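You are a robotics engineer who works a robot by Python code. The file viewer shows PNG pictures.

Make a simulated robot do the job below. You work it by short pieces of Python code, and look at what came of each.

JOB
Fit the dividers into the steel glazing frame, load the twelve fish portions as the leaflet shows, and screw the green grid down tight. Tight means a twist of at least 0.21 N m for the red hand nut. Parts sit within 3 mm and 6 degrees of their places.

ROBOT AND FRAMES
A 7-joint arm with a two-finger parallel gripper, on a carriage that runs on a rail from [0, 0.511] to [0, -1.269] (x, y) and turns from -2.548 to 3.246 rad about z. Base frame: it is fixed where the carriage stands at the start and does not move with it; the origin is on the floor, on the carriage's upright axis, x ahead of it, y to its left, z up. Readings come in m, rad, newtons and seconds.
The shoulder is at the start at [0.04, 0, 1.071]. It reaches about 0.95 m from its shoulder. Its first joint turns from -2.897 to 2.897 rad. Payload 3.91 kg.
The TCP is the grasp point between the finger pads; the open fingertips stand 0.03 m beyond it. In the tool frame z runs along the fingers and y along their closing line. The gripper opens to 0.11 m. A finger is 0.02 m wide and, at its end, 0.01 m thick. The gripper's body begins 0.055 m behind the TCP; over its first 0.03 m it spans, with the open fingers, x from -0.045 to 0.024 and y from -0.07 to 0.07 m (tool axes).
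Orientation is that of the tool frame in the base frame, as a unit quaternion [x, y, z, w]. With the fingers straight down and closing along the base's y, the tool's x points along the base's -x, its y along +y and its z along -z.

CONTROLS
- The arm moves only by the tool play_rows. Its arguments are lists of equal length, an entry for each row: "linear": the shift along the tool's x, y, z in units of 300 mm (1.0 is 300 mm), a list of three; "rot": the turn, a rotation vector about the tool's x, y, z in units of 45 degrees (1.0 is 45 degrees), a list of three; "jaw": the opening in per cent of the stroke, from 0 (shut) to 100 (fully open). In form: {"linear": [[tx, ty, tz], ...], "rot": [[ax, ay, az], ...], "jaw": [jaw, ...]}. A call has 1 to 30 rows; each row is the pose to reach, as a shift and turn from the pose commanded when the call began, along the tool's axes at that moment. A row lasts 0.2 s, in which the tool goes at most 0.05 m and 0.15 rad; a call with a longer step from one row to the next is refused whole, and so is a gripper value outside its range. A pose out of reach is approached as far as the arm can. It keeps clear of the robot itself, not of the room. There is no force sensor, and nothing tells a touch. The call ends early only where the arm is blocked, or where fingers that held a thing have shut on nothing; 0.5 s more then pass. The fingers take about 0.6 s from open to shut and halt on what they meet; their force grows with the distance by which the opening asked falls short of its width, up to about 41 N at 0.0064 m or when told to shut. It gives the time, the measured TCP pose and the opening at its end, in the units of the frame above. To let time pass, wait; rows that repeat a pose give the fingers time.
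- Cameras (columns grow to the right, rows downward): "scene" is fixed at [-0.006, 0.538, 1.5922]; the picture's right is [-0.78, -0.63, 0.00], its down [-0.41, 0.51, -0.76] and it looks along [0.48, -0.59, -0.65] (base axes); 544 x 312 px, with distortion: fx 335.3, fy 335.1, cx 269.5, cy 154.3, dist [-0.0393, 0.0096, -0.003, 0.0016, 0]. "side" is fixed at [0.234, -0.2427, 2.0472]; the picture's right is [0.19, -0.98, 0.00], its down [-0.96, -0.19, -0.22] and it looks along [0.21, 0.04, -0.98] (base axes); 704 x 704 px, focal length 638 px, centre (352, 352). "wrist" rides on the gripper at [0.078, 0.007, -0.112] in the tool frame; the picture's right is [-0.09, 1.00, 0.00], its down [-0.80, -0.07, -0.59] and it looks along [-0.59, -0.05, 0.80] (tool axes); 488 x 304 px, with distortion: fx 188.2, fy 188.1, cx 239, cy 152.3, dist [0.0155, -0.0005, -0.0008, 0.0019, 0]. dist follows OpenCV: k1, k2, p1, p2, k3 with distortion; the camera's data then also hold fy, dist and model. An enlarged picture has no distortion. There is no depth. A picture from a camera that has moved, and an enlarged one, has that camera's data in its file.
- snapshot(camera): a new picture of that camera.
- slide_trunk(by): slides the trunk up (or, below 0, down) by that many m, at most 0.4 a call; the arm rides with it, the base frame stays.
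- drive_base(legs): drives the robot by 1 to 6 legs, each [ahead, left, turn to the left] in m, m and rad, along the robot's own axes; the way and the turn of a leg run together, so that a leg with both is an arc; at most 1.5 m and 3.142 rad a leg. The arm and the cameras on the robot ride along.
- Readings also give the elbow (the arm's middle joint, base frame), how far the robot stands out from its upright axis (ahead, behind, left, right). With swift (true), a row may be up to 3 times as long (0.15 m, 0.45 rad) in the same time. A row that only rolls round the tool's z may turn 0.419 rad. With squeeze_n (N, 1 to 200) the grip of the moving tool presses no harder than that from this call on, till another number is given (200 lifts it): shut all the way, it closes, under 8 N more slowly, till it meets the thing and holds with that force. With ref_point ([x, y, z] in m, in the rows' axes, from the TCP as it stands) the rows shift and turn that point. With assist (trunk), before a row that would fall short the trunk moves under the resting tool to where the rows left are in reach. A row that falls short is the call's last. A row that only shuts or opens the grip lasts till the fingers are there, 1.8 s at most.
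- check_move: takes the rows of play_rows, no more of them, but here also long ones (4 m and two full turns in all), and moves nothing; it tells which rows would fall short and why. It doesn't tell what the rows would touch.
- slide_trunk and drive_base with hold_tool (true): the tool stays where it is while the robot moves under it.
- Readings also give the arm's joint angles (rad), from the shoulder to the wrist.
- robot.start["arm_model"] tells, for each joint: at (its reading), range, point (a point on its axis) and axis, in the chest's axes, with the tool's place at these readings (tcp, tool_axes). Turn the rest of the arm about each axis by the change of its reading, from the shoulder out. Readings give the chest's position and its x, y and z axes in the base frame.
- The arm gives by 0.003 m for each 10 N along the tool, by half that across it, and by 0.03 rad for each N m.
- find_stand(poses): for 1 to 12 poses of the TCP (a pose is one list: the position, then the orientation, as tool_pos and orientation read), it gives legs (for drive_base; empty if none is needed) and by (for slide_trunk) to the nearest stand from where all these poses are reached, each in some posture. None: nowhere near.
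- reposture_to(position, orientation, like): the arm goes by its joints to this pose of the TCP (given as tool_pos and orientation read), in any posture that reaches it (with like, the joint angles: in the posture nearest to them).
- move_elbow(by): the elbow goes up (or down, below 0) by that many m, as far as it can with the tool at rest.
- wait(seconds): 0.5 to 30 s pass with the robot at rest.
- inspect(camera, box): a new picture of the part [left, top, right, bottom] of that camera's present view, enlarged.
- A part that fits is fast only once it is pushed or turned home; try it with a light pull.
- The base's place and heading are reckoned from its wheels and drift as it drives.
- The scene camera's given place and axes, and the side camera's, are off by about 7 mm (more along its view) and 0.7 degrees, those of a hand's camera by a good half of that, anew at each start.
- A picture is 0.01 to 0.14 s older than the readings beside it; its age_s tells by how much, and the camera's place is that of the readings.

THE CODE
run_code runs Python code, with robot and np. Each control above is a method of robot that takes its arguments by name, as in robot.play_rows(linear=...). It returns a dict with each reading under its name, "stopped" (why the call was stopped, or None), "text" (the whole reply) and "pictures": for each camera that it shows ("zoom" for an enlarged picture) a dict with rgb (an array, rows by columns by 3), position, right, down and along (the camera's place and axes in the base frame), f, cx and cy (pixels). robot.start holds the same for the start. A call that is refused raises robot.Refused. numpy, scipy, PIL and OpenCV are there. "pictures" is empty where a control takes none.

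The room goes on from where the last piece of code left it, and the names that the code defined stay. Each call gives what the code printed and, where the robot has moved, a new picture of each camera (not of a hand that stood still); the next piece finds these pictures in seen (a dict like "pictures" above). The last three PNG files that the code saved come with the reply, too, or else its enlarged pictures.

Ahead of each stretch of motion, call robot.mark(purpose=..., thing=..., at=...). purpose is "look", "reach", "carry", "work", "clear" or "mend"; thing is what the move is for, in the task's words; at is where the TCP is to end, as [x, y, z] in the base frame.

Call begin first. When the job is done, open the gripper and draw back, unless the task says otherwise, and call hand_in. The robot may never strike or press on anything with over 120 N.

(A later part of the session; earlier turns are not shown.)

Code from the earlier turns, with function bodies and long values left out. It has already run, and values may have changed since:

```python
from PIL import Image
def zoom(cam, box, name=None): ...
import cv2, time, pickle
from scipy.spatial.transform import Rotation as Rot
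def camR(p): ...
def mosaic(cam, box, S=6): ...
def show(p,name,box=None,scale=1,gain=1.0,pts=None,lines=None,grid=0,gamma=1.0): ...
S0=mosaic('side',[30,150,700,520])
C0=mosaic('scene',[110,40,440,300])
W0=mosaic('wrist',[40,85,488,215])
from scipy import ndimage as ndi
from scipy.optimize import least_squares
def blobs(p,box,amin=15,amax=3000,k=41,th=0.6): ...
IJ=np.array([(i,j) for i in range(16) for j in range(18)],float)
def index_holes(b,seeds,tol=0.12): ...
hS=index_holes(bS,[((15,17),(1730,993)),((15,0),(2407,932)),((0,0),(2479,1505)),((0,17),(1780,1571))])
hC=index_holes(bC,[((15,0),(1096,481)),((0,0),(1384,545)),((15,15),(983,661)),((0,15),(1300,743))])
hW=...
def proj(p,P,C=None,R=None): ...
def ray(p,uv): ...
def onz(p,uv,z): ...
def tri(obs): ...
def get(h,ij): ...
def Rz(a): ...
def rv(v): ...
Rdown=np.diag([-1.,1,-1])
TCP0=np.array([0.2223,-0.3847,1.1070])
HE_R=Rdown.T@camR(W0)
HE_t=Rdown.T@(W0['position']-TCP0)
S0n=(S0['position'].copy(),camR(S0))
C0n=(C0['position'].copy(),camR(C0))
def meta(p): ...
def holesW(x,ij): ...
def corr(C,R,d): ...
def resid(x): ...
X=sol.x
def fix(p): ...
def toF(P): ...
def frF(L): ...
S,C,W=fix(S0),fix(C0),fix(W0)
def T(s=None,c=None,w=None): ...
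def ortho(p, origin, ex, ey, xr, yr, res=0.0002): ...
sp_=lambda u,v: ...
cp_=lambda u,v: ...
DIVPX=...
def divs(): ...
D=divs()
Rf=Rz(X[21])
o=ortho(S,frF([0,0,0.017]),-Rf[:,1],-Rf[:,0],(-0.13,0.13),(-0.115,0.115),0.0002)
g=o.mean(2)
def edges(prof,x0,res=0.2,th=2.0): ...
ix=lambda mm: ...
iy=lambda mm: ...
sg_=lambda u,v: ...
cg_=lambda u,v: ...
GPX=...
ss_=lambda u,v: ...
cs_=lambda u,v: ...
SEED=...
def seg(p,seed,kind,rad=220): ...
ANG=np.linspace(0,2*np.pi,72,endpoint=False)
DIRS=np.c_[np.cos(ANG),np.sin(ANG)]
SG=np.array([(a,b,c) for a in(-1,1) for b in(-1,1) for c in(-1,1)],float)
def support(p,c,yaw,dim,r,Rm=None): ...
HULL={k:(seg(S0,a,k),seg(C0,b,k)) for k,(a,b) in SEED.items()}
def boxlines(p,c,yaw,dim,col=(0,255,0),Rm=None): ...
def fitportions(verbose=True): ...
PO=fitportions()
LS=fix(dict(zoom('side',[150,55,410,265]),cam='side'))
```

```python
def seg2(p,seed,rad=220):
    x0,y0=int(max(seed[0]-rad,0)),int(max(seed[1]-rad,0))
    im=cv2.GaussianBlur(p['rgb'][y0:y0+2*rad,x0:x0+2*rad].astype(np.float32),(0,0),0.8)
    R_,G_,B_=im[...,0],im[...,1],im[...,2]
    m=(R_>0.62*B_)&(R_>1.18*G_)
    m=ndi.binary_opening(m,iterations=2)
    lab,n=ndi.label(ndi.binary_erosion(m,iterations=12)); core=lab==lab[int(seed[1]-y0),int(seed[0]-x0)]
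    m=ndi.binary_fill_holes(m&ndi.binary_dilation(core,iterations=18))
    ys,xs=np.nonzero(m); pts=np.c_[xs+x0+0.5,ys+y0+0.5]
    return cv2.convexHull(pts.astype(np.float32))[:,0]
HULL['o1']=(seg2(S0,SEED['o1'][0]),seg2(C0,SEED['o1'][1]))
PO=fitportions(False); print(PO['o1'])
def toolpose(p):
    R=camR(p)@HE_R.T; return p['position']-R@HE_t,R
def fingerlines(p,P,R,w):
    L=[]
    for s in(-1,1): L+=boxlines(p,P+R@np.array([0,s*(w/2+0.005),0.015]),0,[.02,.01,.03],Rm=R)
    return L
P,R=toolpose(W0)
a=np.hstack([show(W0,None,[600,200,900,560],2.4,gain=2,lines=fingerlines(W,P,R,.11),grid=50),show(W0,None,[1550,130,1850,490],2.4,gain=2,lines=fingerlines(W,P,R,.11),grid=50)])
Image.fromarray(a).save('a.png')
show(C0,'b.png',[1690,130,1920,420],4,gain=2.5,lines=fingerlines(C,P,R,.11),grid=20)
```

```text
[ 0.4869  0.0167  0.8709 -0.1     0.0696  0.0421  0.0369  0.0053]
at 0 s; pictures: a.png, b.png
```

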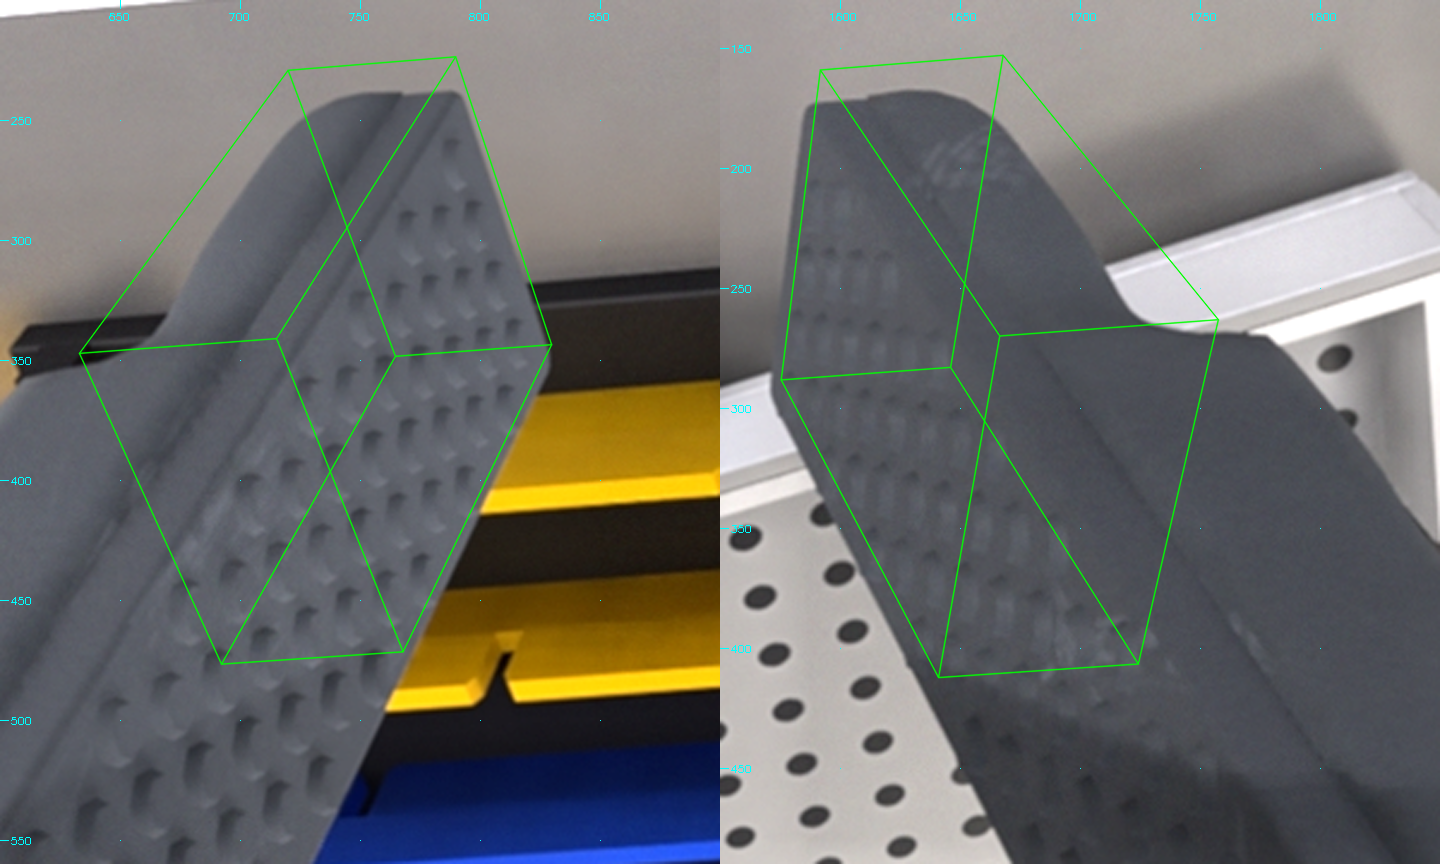

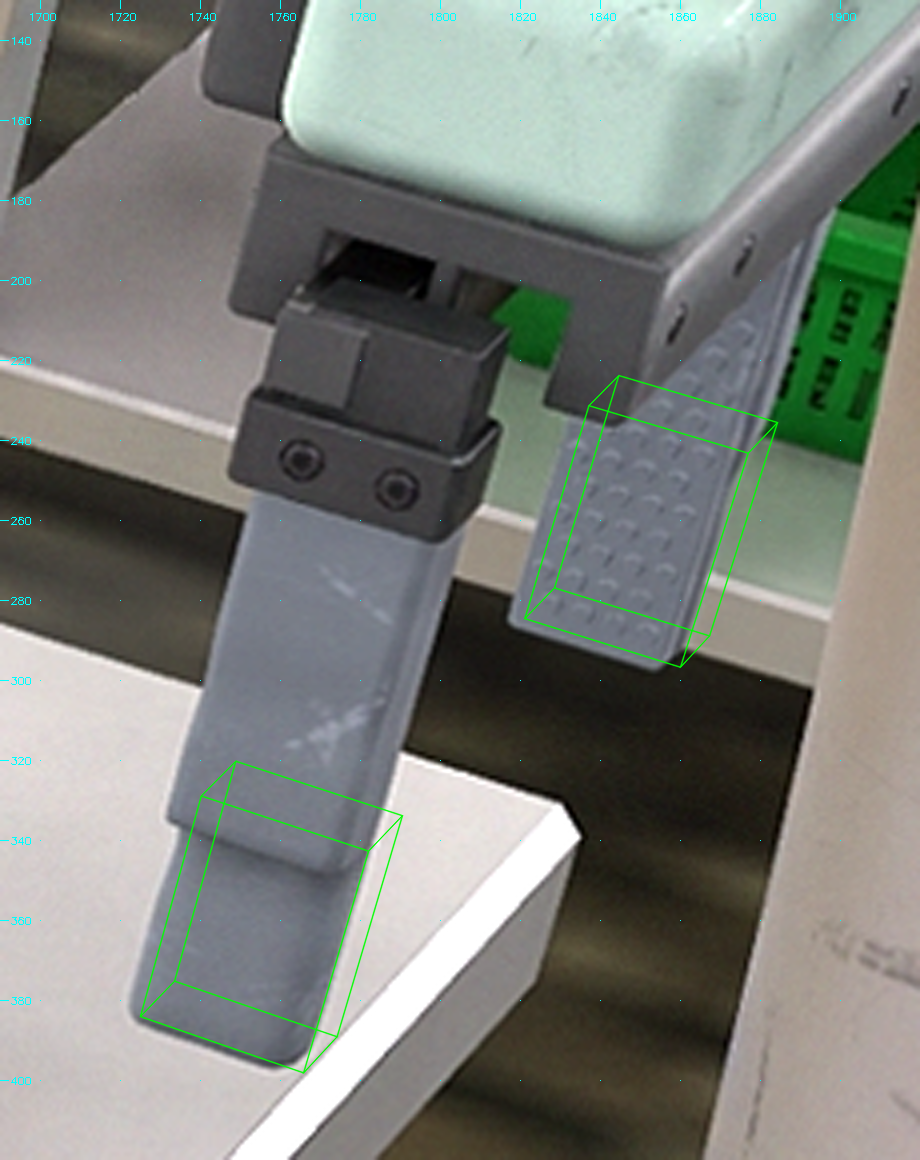

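```python
from scipy.spatial.transform import Slerp
Pc=TCP0.copy(); Rc=Rdown.copy(); Jc=100.0
def RY(deg): return Rz(np.radians(deg))@Rdown
def quat(R): return Rot.from_matrix(R).as_quat().tolist()
def yawof(R): M=R@Rdown.T; return np.degrees(np.arctan2(M[1,0]-M[0,1],M[0,0]+M[1,1]))
def pct(w): return float(np.clip(w/0.11*100,0,100))
def blend(pts,rad):
    pts=[np.array(p,float) for p in pts]; out=[pts[0]]
    for i in range(1,len(pts)-1):
        a,b,c=pts[i-1],pts[i],pts[i+1]; la,lc=np.linalg.norm(b-a),np.linalg.norm(c-b)
        r=rad[i-1] if hasattr(rad,'__len__') else rad
        ra,rc=(r if hasattr(r,'__len__') else (r,r))
        ra=min(ra,la*(0.95 if i==1 else 0.5)); rc=min(rc,lc*(0.95 if i==len(pts)-2 else 0.5))
        p0=b+(a-b)/la*ra; p2=b+(c-b)/lc*rc
        for t in np.linspace(0,1,25): out.append((1-t)**2*p0+2*t*(1-t)*b+t*t*p2)
    out.append(pts[-1]); out=np.array(out)
    s=np.r_[0,np.cumsum(np.linalg.norm(np.diff(out,axis=0),axis=1))]
    u=np.linspace(0,s[-1],600)
    return np.stack([np.interp(u,s,out[:,k]) for k in range(3)],1),s[-1]
def ramp(u,a,b,e=0.2):
    t=np.clip((u-a)/max(b-a,1e-9),0,1)
    return np.where(t<e,t*t/(2*e),np.where(t>1-e,1-e-(1-t)**2/(2*e),t-e/2))/(1-e)
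def plan(pts,R=None,jaw=None,rad=0.04,v=0.045,acc=0.014,rot=(0,0),jw=(0,0),vend=None,vstart=None,w=0.14):
    """rot, jw: metres of path at the start and at the end in which the hand doesn't turn / the jaw doesn't change"""
    R=Rc if R is None else R; jaw=Jc if jaw is None else jaw
    P,L=blend([Pc]+list(pts),rad); u=np.linspace(0,1,len(P)); L=max(L,1e-6)
    dr=Rot.from_matrix(Rc.T@R).as_rotvec(); A=np.linalg.norm(dr)
    fr=ramp(u,rot[0]/L,1-rot[1]/L); fj=np.clip((u-jw[0]/L)/max(1-(jw[0]+jw[1])/L,1e-6),0,1)
    ds=L/(len(P)-1); vel=np.full(len(P),v)
    vel=np.minimum(vel,w*ds/np.maximum(np.gradient(fr)*A,1e-12))
    if vend: vel[(1-u)*L<vend[0]]=np.minimum(vel[(1-u)*L<vend[0]],vend[1])
    if vstart: vel[u*L<vstart[0]]=np.minimum(vel[u*L<vstart[0]],vstart[1])
    vel[0]=min(vel[0],0.001); vel[-1]=min(vel[-1],0.001)
    for i in range(1,len(P)): vel[i]=min(vel[i],np.sqrt(vel[i-1]**2+2*acc*ds))
    for i in range(len(P)-2,-1,-1): vel[i]=min(vel[i],np.sqrt(vel[i+1]**2+2*acc*ds))
    t=np.r_[0,np.cumsum(2*ds/(vel[1:]+vel[:-1]))]; n=max(1,int(np.ceil(t[-1])))
    rows=[]
    for k in range(1,n+1):
        uu=np.interp(t[-1]*k/n,t,u)
        rows.append((np.array([np.interp(uu,u,P[:,j]) for j in range(3)]),Rc@rv(dr*np.interp(uu,u,fr)),Jc+(jaw-Jc)*np.interp(uu,u,fj)))
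    return rows
def args(rows):
    return dict(linear=[(Rc.T@(p-Pc)/0.3).tolist() for p,R,j in rows],rot=[(Rot.from_matrix(Rc.T@R).as_rotvec()/(np.pi/4)).tolist() for p,R,j in rows],jaw=[float(np.clip(j,0,100)) for p,R,j in rows])
LAST=None
def measured():
    return toolpose(robot.snapshot(camera='wrist')['pictures']['wrist'])
def report(r):
    global LAST,Pm,Rm
    LAST=r; Pm,Rm=measured()
    print('t',r['time'],'stop',r['stopped'],'tcp',Pm,'read',r['tool_pos'],'err mm',((Pm-Pc)*1000).round(1),'mrad',(Rot.from_matrix(Rm@Rc.T).as_rotvec()*1000).round(1),'w',r['gripper_width'],'q',r['joint angles'])
def play(rows,**kw):
    global Pc,Rc,Jc
    assert len(rows)<=30,len(rows)
    r=robot.play_rows(**args(rows),**kw)
    Pc,Rc,Jc=rows[-1][0].copy(),rows[-1][1].copy(),float(rows[-1][2])
    report(r)
    if r['stopped']: print(r['text']); raise RuntimeError('stopped')
    return r
def grip(j,n=1,**kw): return play([(Pc,Rc,j)]*n,**kw)
def mark(purpose,thing,at): robot.mark(purpose=purpose,thing=thing,at=[round(float(a),4) for a in at])
for k in D:
    print(k,robot.check_move(**args([(D[k][0]+[0,0,0.1],RY(90.5),20),(D[k][0]+[0,0,0.012],RY(90.5),20)]))['text'])
print('r4',robot.check_move(**args([(np.array([.5,0,1.05]),RY(0),20),(PO['r4'][:3]+[0,0,0.04],RY(28),20)]))['text'])
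print(robot.find_stand(poses=[[.772,-.676,.884]+quat(RY(0)),[.772,-.676,.96]+quat(RY(0))])['text'])
```

```text
b3 would fall short: row 1 (row 1: the arm is stretched; short by 0.005 m and 0.017 rad; another posture of the arm reaches the last pose; with assist the robot looks for a place from which the rows are in reach)
b2 every row is in reach
b1 every row is in reach
y2 every row is in reach
y1 every row is in reach
r4 every row is in reach
legs: None
by: None
at 0 s; pictures: scene, wrist, side
```

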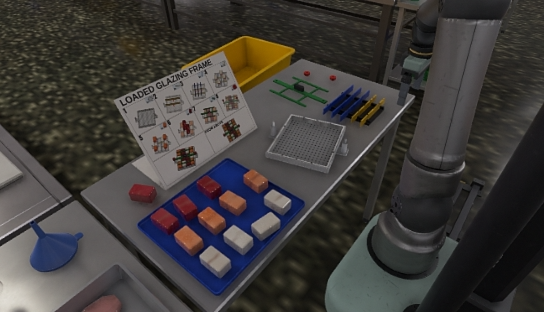

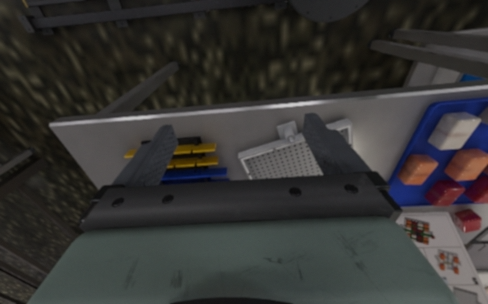

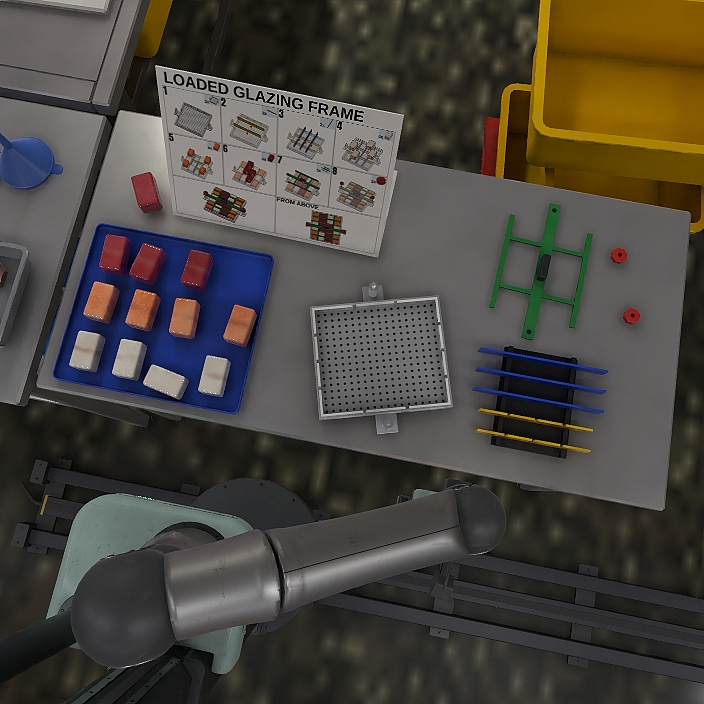

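```python
for lean in (0,4,8,12):
    Rl=rv([0,-np.radians(lean),0])@RY(0)
    print(lean,robot.find_stand(poses=[[.772,-.676,.884]+quat(Rl)])['text'].replace('\n',' '))
rows=plan([[0.372,-0.545,1.05]],RY(90.5),pct(0.022))
print(len(rows),robot.check_move(**args(rows))['text'])
mark('reach','yellow divider',D['y1'][0]+[0,0,0.012])
r=play(rows); print(r['text'])
W1=mosaic('wrist',[100,0,400,200]); show(W1,'a.png',scale=0.7)
```

```text
0 legs: None by: None
4 legs: None by: None
8 legs: [[0.0002, -0.6747, 0.0]] by: 0.0
12 legs: [[0.0002, -0.5997, 0.0]] by: 0.0
15 every row is in reach
t 3.5 stop None tcp [ 0.3742 -0.5445  1.0507] read [0.3734, -0.5452, 1.0493] err mm [2.2 0.5 0.7] mrad [ 0.1  2.  -0.2] w 0.0221 q [1.026, 0.744, 0.009, 1.129, -0.009, 1.271, -2.595]
time: 3.5
tool_pos: [0.3734, -0.5452, 1.0493]
orientation: [0.71, -0.704, 0.0, 0.001]
gripper_width: 0.0221
joint angles: [1.026, 0.744, 0.009, 1.129, -0.009, 1.271, -2.595]
elbow: [0.1846, -0.2419, 1.3241]
joints allow a turn about the tool's z of: [6.109, -0.524]
trunk travel left (down, up): [-0.516, 0.074]
robot x, y, heading: [0.0016, -0.0009, -0.001]
stands out: [0.43, 0.209, 0.721, 1.479]
chest position: [-0.0011, -0.0001, 1.0716]
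chest axes: [[1.0, 0.0, 0.0], [0.0, 1.0, 0.0], [0.0, 0.0, 1.0]]
at 4 s; pictures: scene, wrist, side, a.png
```

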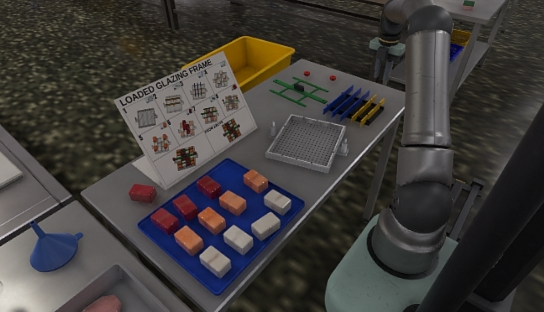

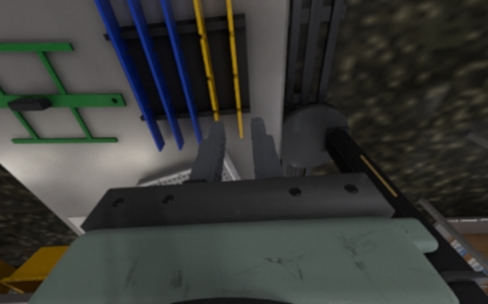

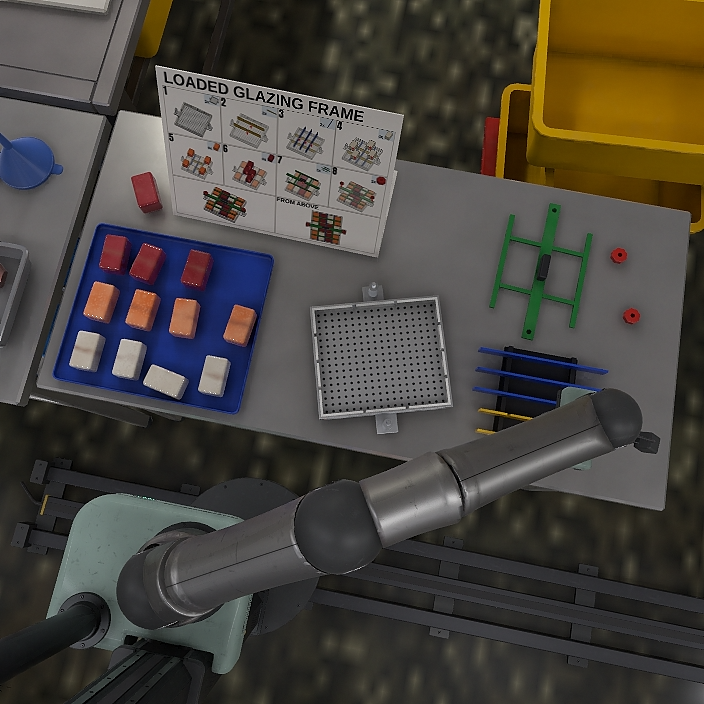

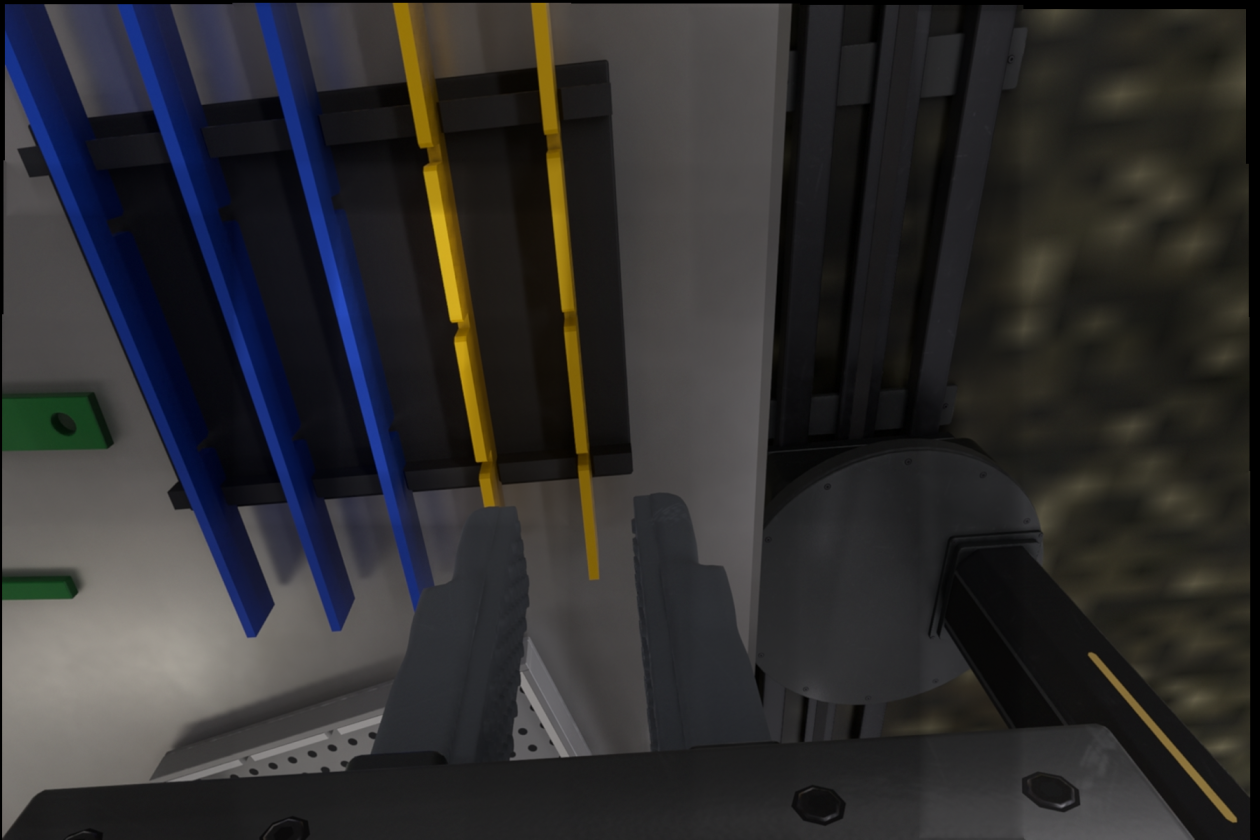

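```python
AM=robot.start['arm_model']
def fk(q,chest=(0,0,1.071)):
    Rr=np.eye(3); t=np.zeros(3)
    for i in range(7):
        a=np.array(AM['axis'][i]); a=a/np.linalg.norm(a); Ri=rv(a*(q[i]-AM['at'][i])); p=np.array(AM['point'][i])
        t=t+Rr@(p-Ri@p); Rr=Rr@Ri
    return Rr@np.array(AM['tcp'])+t+np.array(chest),Rr@np.array(AM['tool_axes']).T
print(fk(robot.start['joint angles'])[0],fk(LAST['joint angles'])[0])
def autoholes(p,k=None,th=0.65,camfix=None,verbose=True):
    q=camfix or fix(p); Pw=holesW(X,IJ); uv=proj(q,Pw); H_,W_=p['rgb'].shape[:2]
    z=((Pw-q['position'])@camR(q))[:,2]
    ins=(uv[:,0]>0)&(uv[:,0]<W_)&(uv[:,1]>0)&(uv[:,1]<H_)&(z>0)
    if ins.sum()<3: return None
    box=[int(max(uv[ins,0].min()-40,0)),int(max(uv[ins,1].min()-40,0)),int(min(uv[ins,0].max()+40,W_)),int(min(uv[ins,1].max()+40,H_))]
    ex=proj(q,Pw+[.001,0,0])-uv; ey=proj(q,Pw+[0,.001,0])-uv; sc=np.abs(ex[:,0]*ey[:,1]-ex[:,1]*ey[:,0])
    k=k or int(np.sqrt(sc[ins].max())*5.2*1.3)//2*2+5
    b=blobs(p,box,amin=10,amax=6000,k=k,th=th)
    if len(b)==0: return None
    L=toF(onz(q,b[:,:2],X[20])); ij=np.c_[L[:,0]/X[22]+7.5,L[:,1]/X[23]+8.5]
    inside=(ij[:,0]>-.5)&(ij[:,0]<15.5)&(ij[:,1]>-.5)&(ij[:,1]<17.5)
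    off=np.angle(np.exp(2j*np.pi*ij[inside]).mean(0))/2/np.pi
    r=np.round(ij-off); ok=inside&(np.abs(ij-off-r).max(1)<0.15)&(r[:,0]>=0)&(r[:,0]<=15)&(r[:,1]>=0)&(r[:,1]<=17)
    idx=np.clip((r[:,0]*18+r[:,1]).astype(int),0,287); A=b[:,2]/sc[idx]
    if ok.sum()==0: return None
    ok&=np.abs(A/np.median(A[ok])-1)<0.1
    if verbose: print('holes',ok.sum(),'offset mm',(off*X[22:24]*1000).round(2),'area',np.median(A[ok]).round(1))
    return r[ok],b[ok,:2]
h1=autoholes(W1)
w1=fix(W1)
def divlines(p,k):
    c,a,l=D[k]; return boxlines(p,c-[0,0,.013],a,[l,.004,.026])
show(W1,'a.png',[0,480,1000,1130],1.5,gain=1.6,grid=50,pts=list(h1[1])+[proj(w1,T(*GPX['holenear'])[0])]+[proj(w1,T(*DIVPX[k][0])[0]) for k in DIVPX])
show(W0,'b.png',[480,320,1180,600],2.2,gain=1.3,grid=50,pts=[proj(W,T(*DIVPX[k][e])[0]) for k in DIVPX for e in (0,1)])
show(W1,'c.png',[560,140,900,720],2,gain=1.6,grid=50)
```

```text
[ 0.2222 -0.3847  1.1069] [ 0.3737 -0.5457  1.049 ]
holes 8 offset mm [0.26 4.77] area 18.7
at 4 s; pictures: a.png, b.png, c.png
```

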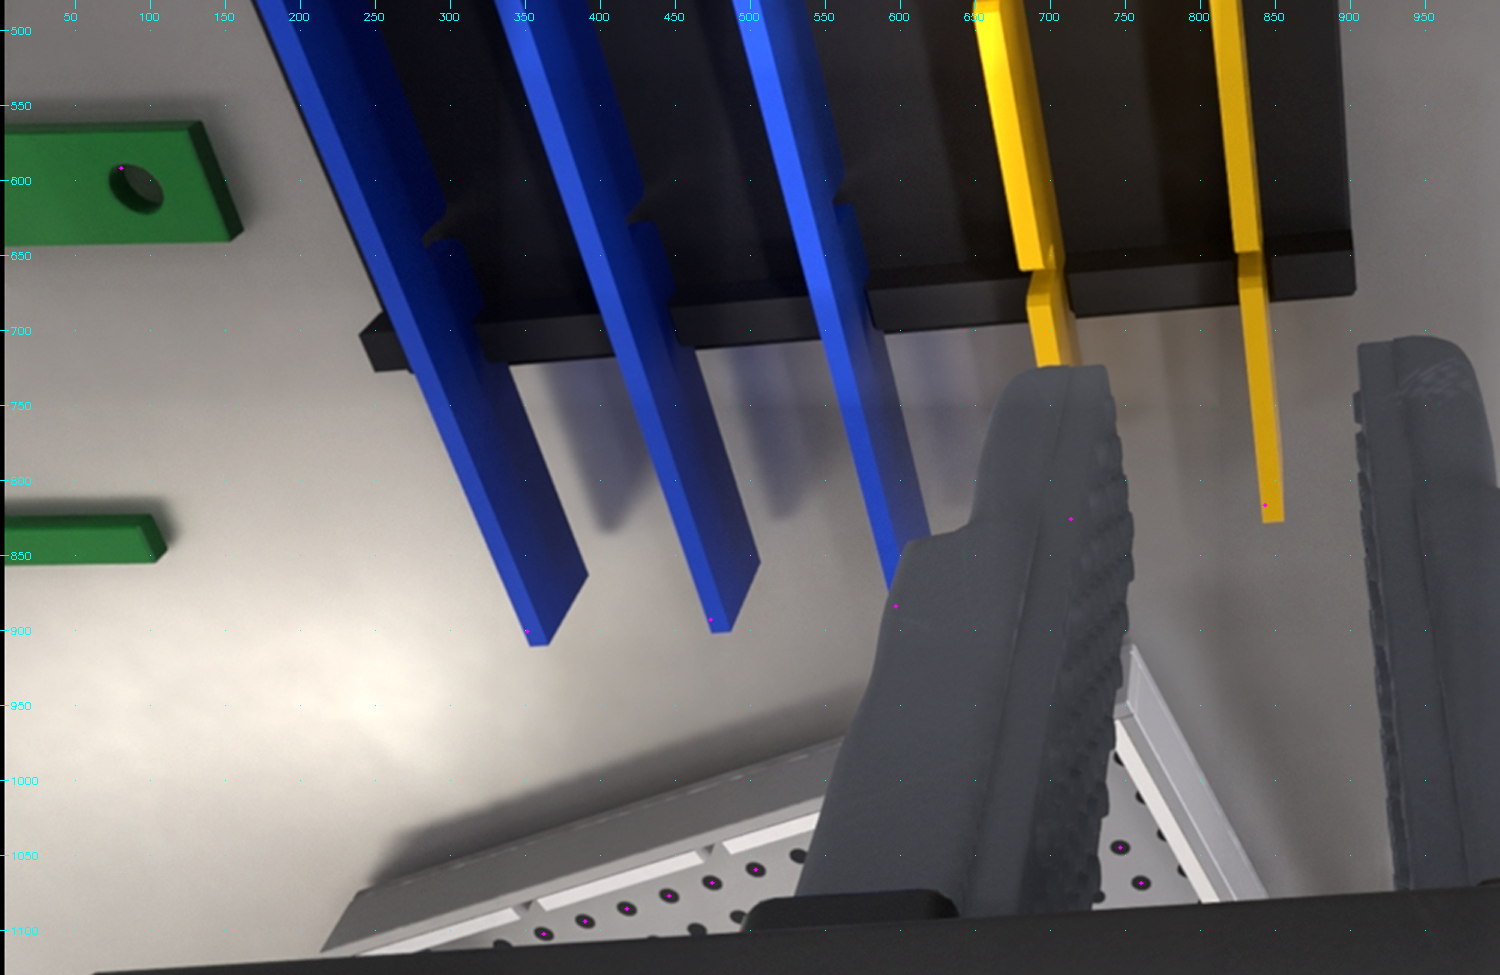

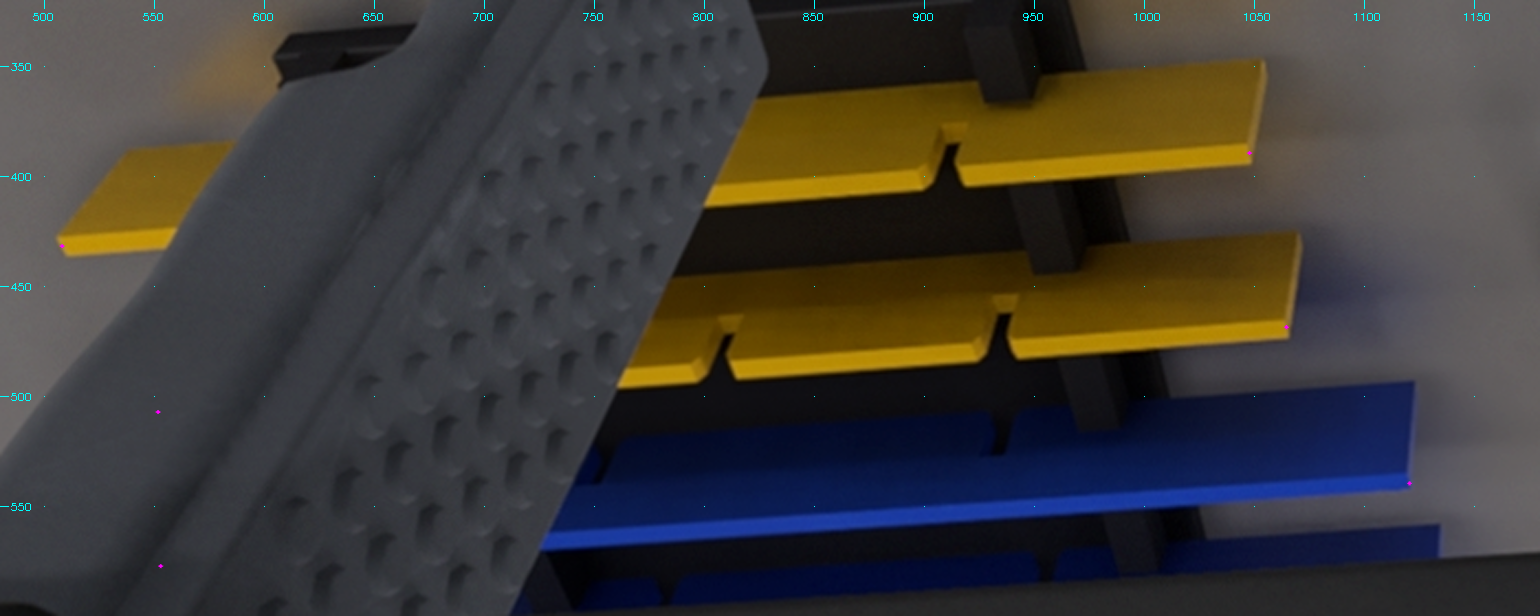

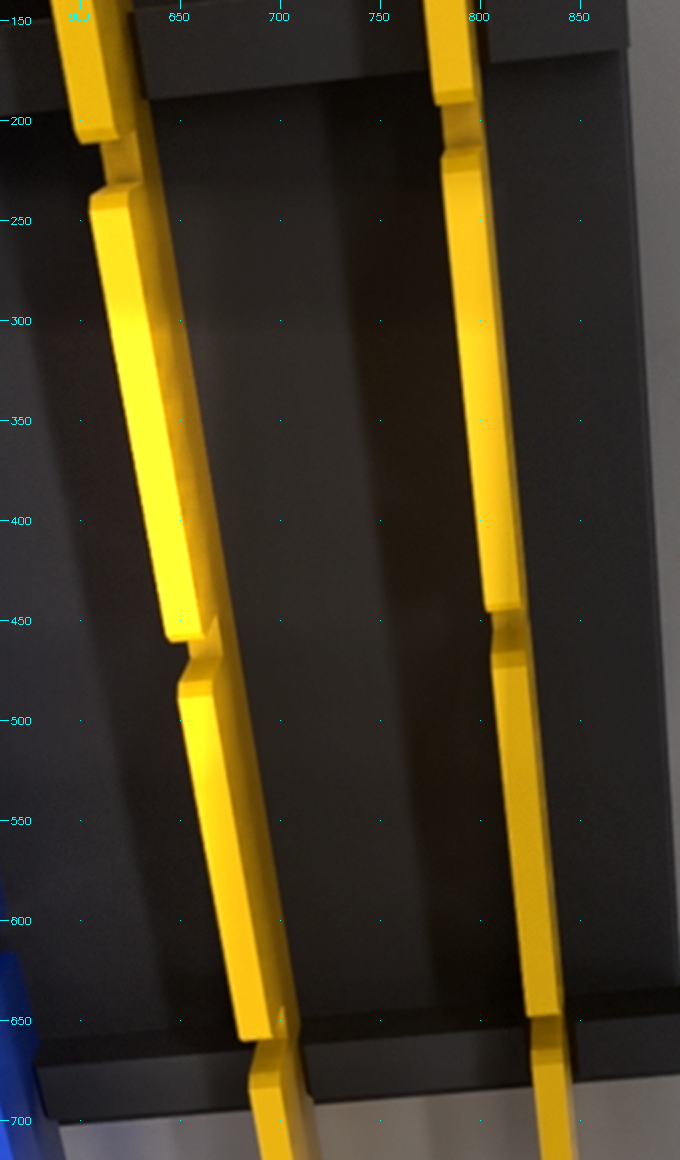

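```python
def poseprior(p,r):
    P1,R1=toolpose(p); P2=np.array(r['tool_pos']); R2=Rot.from_quat(r['orientation']).as_matrix()
    P3,R3=fk(r['joint angles'],(0,0,r['chest position'][2]-0.0006))
    return (P1+P2+P3)/3,Rot.from_matrix([R1,R2,R3]).mean().as_matrix()
WV=[dict(p=meta(W0),h=hW,pose=poseprior(W0,robot.start),r=robot.start,cmd=(TCP0,Rdown)),dict(p=meta(W1),h=h1,pose=poseprior(W1,LAST),r=LAST,cmd=(Pc.copy(),Rc.copy()))]
a_=lambda u,v:(u/1.5,480+v/1.5); b_=lambda u,v:(480+u/2.2,320+v/2.2); c_=lambda u,v:(560+u/2,140+v/2)
LM={}
for k in DIVPX:
    for e in (0,1): LM[k+'e%d'%e]={'S':DIVPX[k][e][0],'C':DIVPX[k][e][1]}
for k in ('holefar','holenear','nutfar','nutnear'): LM[k]={'S':GPX[k][0],'C':GPX[k][1]}
LM['holenear'][1]=a_(136,188.5); LM['b3e0'][1]=a_(539,646); LM['b2e0'][1]=a_(721.5,632.5); LM['y1e0'][1]=a_(1273.5,522)
LM['y1e0'][0]=b_(1251,153); LM['y1e1'][0]=b_(61,246); LM['y2e0'][0]=b_(1288,329); LM['b1e0'][0]=b_(1409,481)
LM['y1n1']={'S':sp_(607.5,947),1:c_(506,631)}; LM['y1n2']={'S':sp_(876,997.5),1:c_(456,122)}; LM['y2n1']={'S':sp_(633,749.5),1:c_(190,667)}; LM['y2n2']={'S':sp_(899.5,799.5),1:c_(101,168)}
LM['y1n1']['C']=cp_(1131,568); LM['y1n2']['C']=cp_(1250,449); LM['y2n1']['C']=cp_(941,498); LM['y2n2']['C']=cp_(1063,384)
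# finger features: (picture, side, width, x sign, uv) for pad corners; edges as points on the pad's long edges
FC=[(0,-1,.11,1,(792,237)),(0,-1,.11,-1,(830,352)),(0,1,.11,1,(1585,172.5)),(0,1,.11,-1,(1570.5,293)),(1,-1,.022,1,(738,722.5)),(1,1,.022,1,(905,708.5))]
FE=[(0,-1,.11,-1,(731,560)),(0,1,.11,-1,(1668,490))]
def BA(verbose=True):
    global X,LMP,WP,S,C,FP,HER,HET
    keys=list(LM); n=len(WV)
    def cams(x):
        hC_,hR_=corr(HE_t,HE_R,x[12:18]); out=[]
        for i,w in enumerate(WV):
            d=x[27+6*i:33+6*i]; P=w['pose'][0]+d[:3]; R=rv(d[3:])@w['pose'][1]
            out.append((P+R@hC_,R@hR_,P,R))
        return out,hC_,hR_
    def f(x):
        sC=corr(*S0n,x[0:6]); cC=corr(*C0n,x[6:12]); wc,hC_,hR_=cams(x)
        r=[((proj(S0,holesW(x,hS[0]),*sC)-hS[1])/0.15).ravel(),((proj(C0,holesW(x,hC[0]),*cC)-hC[1])/0.2).ravel()]
        for i,w in enumerate(WV):
            if w['h'] is not None: r.append(((proj(w['p'],holesW(x,w['h'][0]),*wc[i][:2])-w['h'][1])/0.25).ravel())
            r.append(x[27+6*i:33+6*i]/np.array([.0005]*3+[.001]*3))
        L=x[27+6*n:].reshape(-1,3)
        for k,P in zip(keys,L):
            for c,uv in LM[k].items():
                q=proj(S0,P,*sC) if c=='S' else proj(C0,P,*cC) if c=='C' else proj(WV[c]['p'],P,*wc[c][:2])
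                r.append((q-uv)/0.6)
        for i,s,w,sx,uv in FC: r.append((proj(WV[i]['p'],[sx*x[24],s*(w/2+x[25]),x[26]],hC_,hR_)-uv)/1.0)
        for i,s,w,sx,uv in FE:
            a,b=proj(WV[i]['p'],[[sx*x[24],s*(w/2+x[25]),z] for z in (0.03,-0.02)],hC_,hR_); d=(b-a)/np.linalg.norm(b-a); e=np.array(uv)-a
            r.append([(d[0]*e[1]-d[1]*e[0])/1.5])
        sp=np.array([.005,.005,.008,.008,.008,.008])
        r+=[x[0:6]/sp,x[6:12]/sp,x[12:18]/(sp*0.55),(x[24:27]-[.01,0.0002,.03])/[.0003,.0004,.0003]]
        return np.concatenate(r)
    L0=[tri([((S if c=='S' else C if c=='C' else fix(WV[c]['p'])),uv) for c,uv in LM[k].items()])[0] for k in keys]
    x0=np.r_[X[:24],.01,0,.03,np.zeros(6*n),np.ravel(L0)]
    s=least_squares(f,x0,x_scale=0.001,loss='soft_l1',f_scale=2.5); X=s.x[:24]; FP=s.x[24:27]
    LMP=dict(zip(keys,s.x[27+6*n:].reshape(-1,3))); WP,HET,HER=cams(s.x); S,C=fix(S0),fix(C0)
    sd_=np.sqrt(np.diag(np.linalg.inv(s.jac.T@s.jac)))
    if verbose:
        print((X[:18].reshape(3,6)*1000).round(2),'sd HE',(sd_[12:18]*1000).round(2)); print('frame',X[18:]*1000,'sd',(sd_[18:24]*1000).round(3)); print('finger',FP*1000,'rms',np.sqrt((s.fun**2).mean()),'max',np.abs(s.fun).max())
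        print((s.x[27:27+6*n].reshape(-1,6)*1000).round(2))
BA(); D=divs()
```

```text
[[  3.39   4.72  -2.86  -5.79   1.79   0.35]
 [ -3.88  -0.13 -10.43  -0.48  -8.58   8.57]
 [  1.72   0.14  -2.61   6.73  -6.94  -0.2 ]] sd HE [0.2  0.26 0.5  1.06 1.15 1.02]
frame [ 480.242  -254.3197  856.0028  287.5094   12.4984   12.9439] sd [0.675 0.689 0.926 1.399 0.029 0.03 ]
finger [ 9.7618  0.6725 30.0195] rms 0.4319516207353263 max 3.0616490211453615
[[-0.02 -0.26  0.19  0.43 -0.9   0.87]
 [ 0.05  0.26 -0.22 -1.72 -0.9  -1.02]]
b3 [ 0.5285 -0.4359  0.8842] [ 0.53   -0.6756  0.8832] 0.09 0.08 mid [ 0.5293 -0.5557  0.8837] ang 90.27 len 0.2395
b2 [ 0.4904 -0.4359  0.8845] [ 0.4921 -0.6759  0.8833] 0.01 0.08 mid [ 0.4913 -0.5558  0.8839] ang 90.37 len 0.2396
b1 [ 0.4524 -0.4361  0.8845] [ 0.4542 -0.6762  0.883 ] 0.05 0.01 mid [ 0.4533 -0.556   0.8838] ang 90.36 len 0.2397
y2 [ 0.4145 -0.453   0.8835] [ 0.4161 -0.6596  0.8835] 0.24 0.08 mid [ 0.4153 -0.5563  0.8835] ang 90.36 len 0.2067
y1 [ 0.3766 -0.4531  0.8837] [ 0.3781 -0.66    0.8834] 0.09 0.1 mid [ 0.3774 -0.5566  0.8835] ang 90.35 len 0.2069
at 4 s; pictures: none, as the robot has not moved
```

```python
OFF=np.array([0.0017,0.0,-0.0004])   # true minus commanded
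G=D['y1'][0]+[0,0,0.012]
r=play(plan([G+[0,0,0.025]-OFF],RY(90.35)))
W2=mosaic('wrist',[110,0,330,190]); w2=fix(W2)
C2=mosaic('scene',[340,60,420,130])
P,R=poseprior(W2,LAST); print(P,fk(LAST['joint angles'])[0])
show(W2,'a.png',scale=1.1,gain=1.5,grid=50,pts=[proj(w2,LMP[k]) for k in LMP])
show(C2,'b.png',scale=2.5,gain=2,lines=fingerlines(fix(C2),P,R,.022))
```

```text
t 5.2 stop None tcp [ 0.3766 -0.5578  0.9225] read [0.3769, -0.5564, 0.9223] err mm [ 0.9 -1.3  1.6] mrad [-0.8  0.1  1.3] w 0.0221 q [1.038, 0.901, 0.019, 1.203, -0.019, 1.037, -2.594]
[ 0.3766 -0.5572  0.9222] [ 0.3762 -0.5573  0.9219]
at 5 s; pictures: scene, wrist, side, a.png, b.png
```

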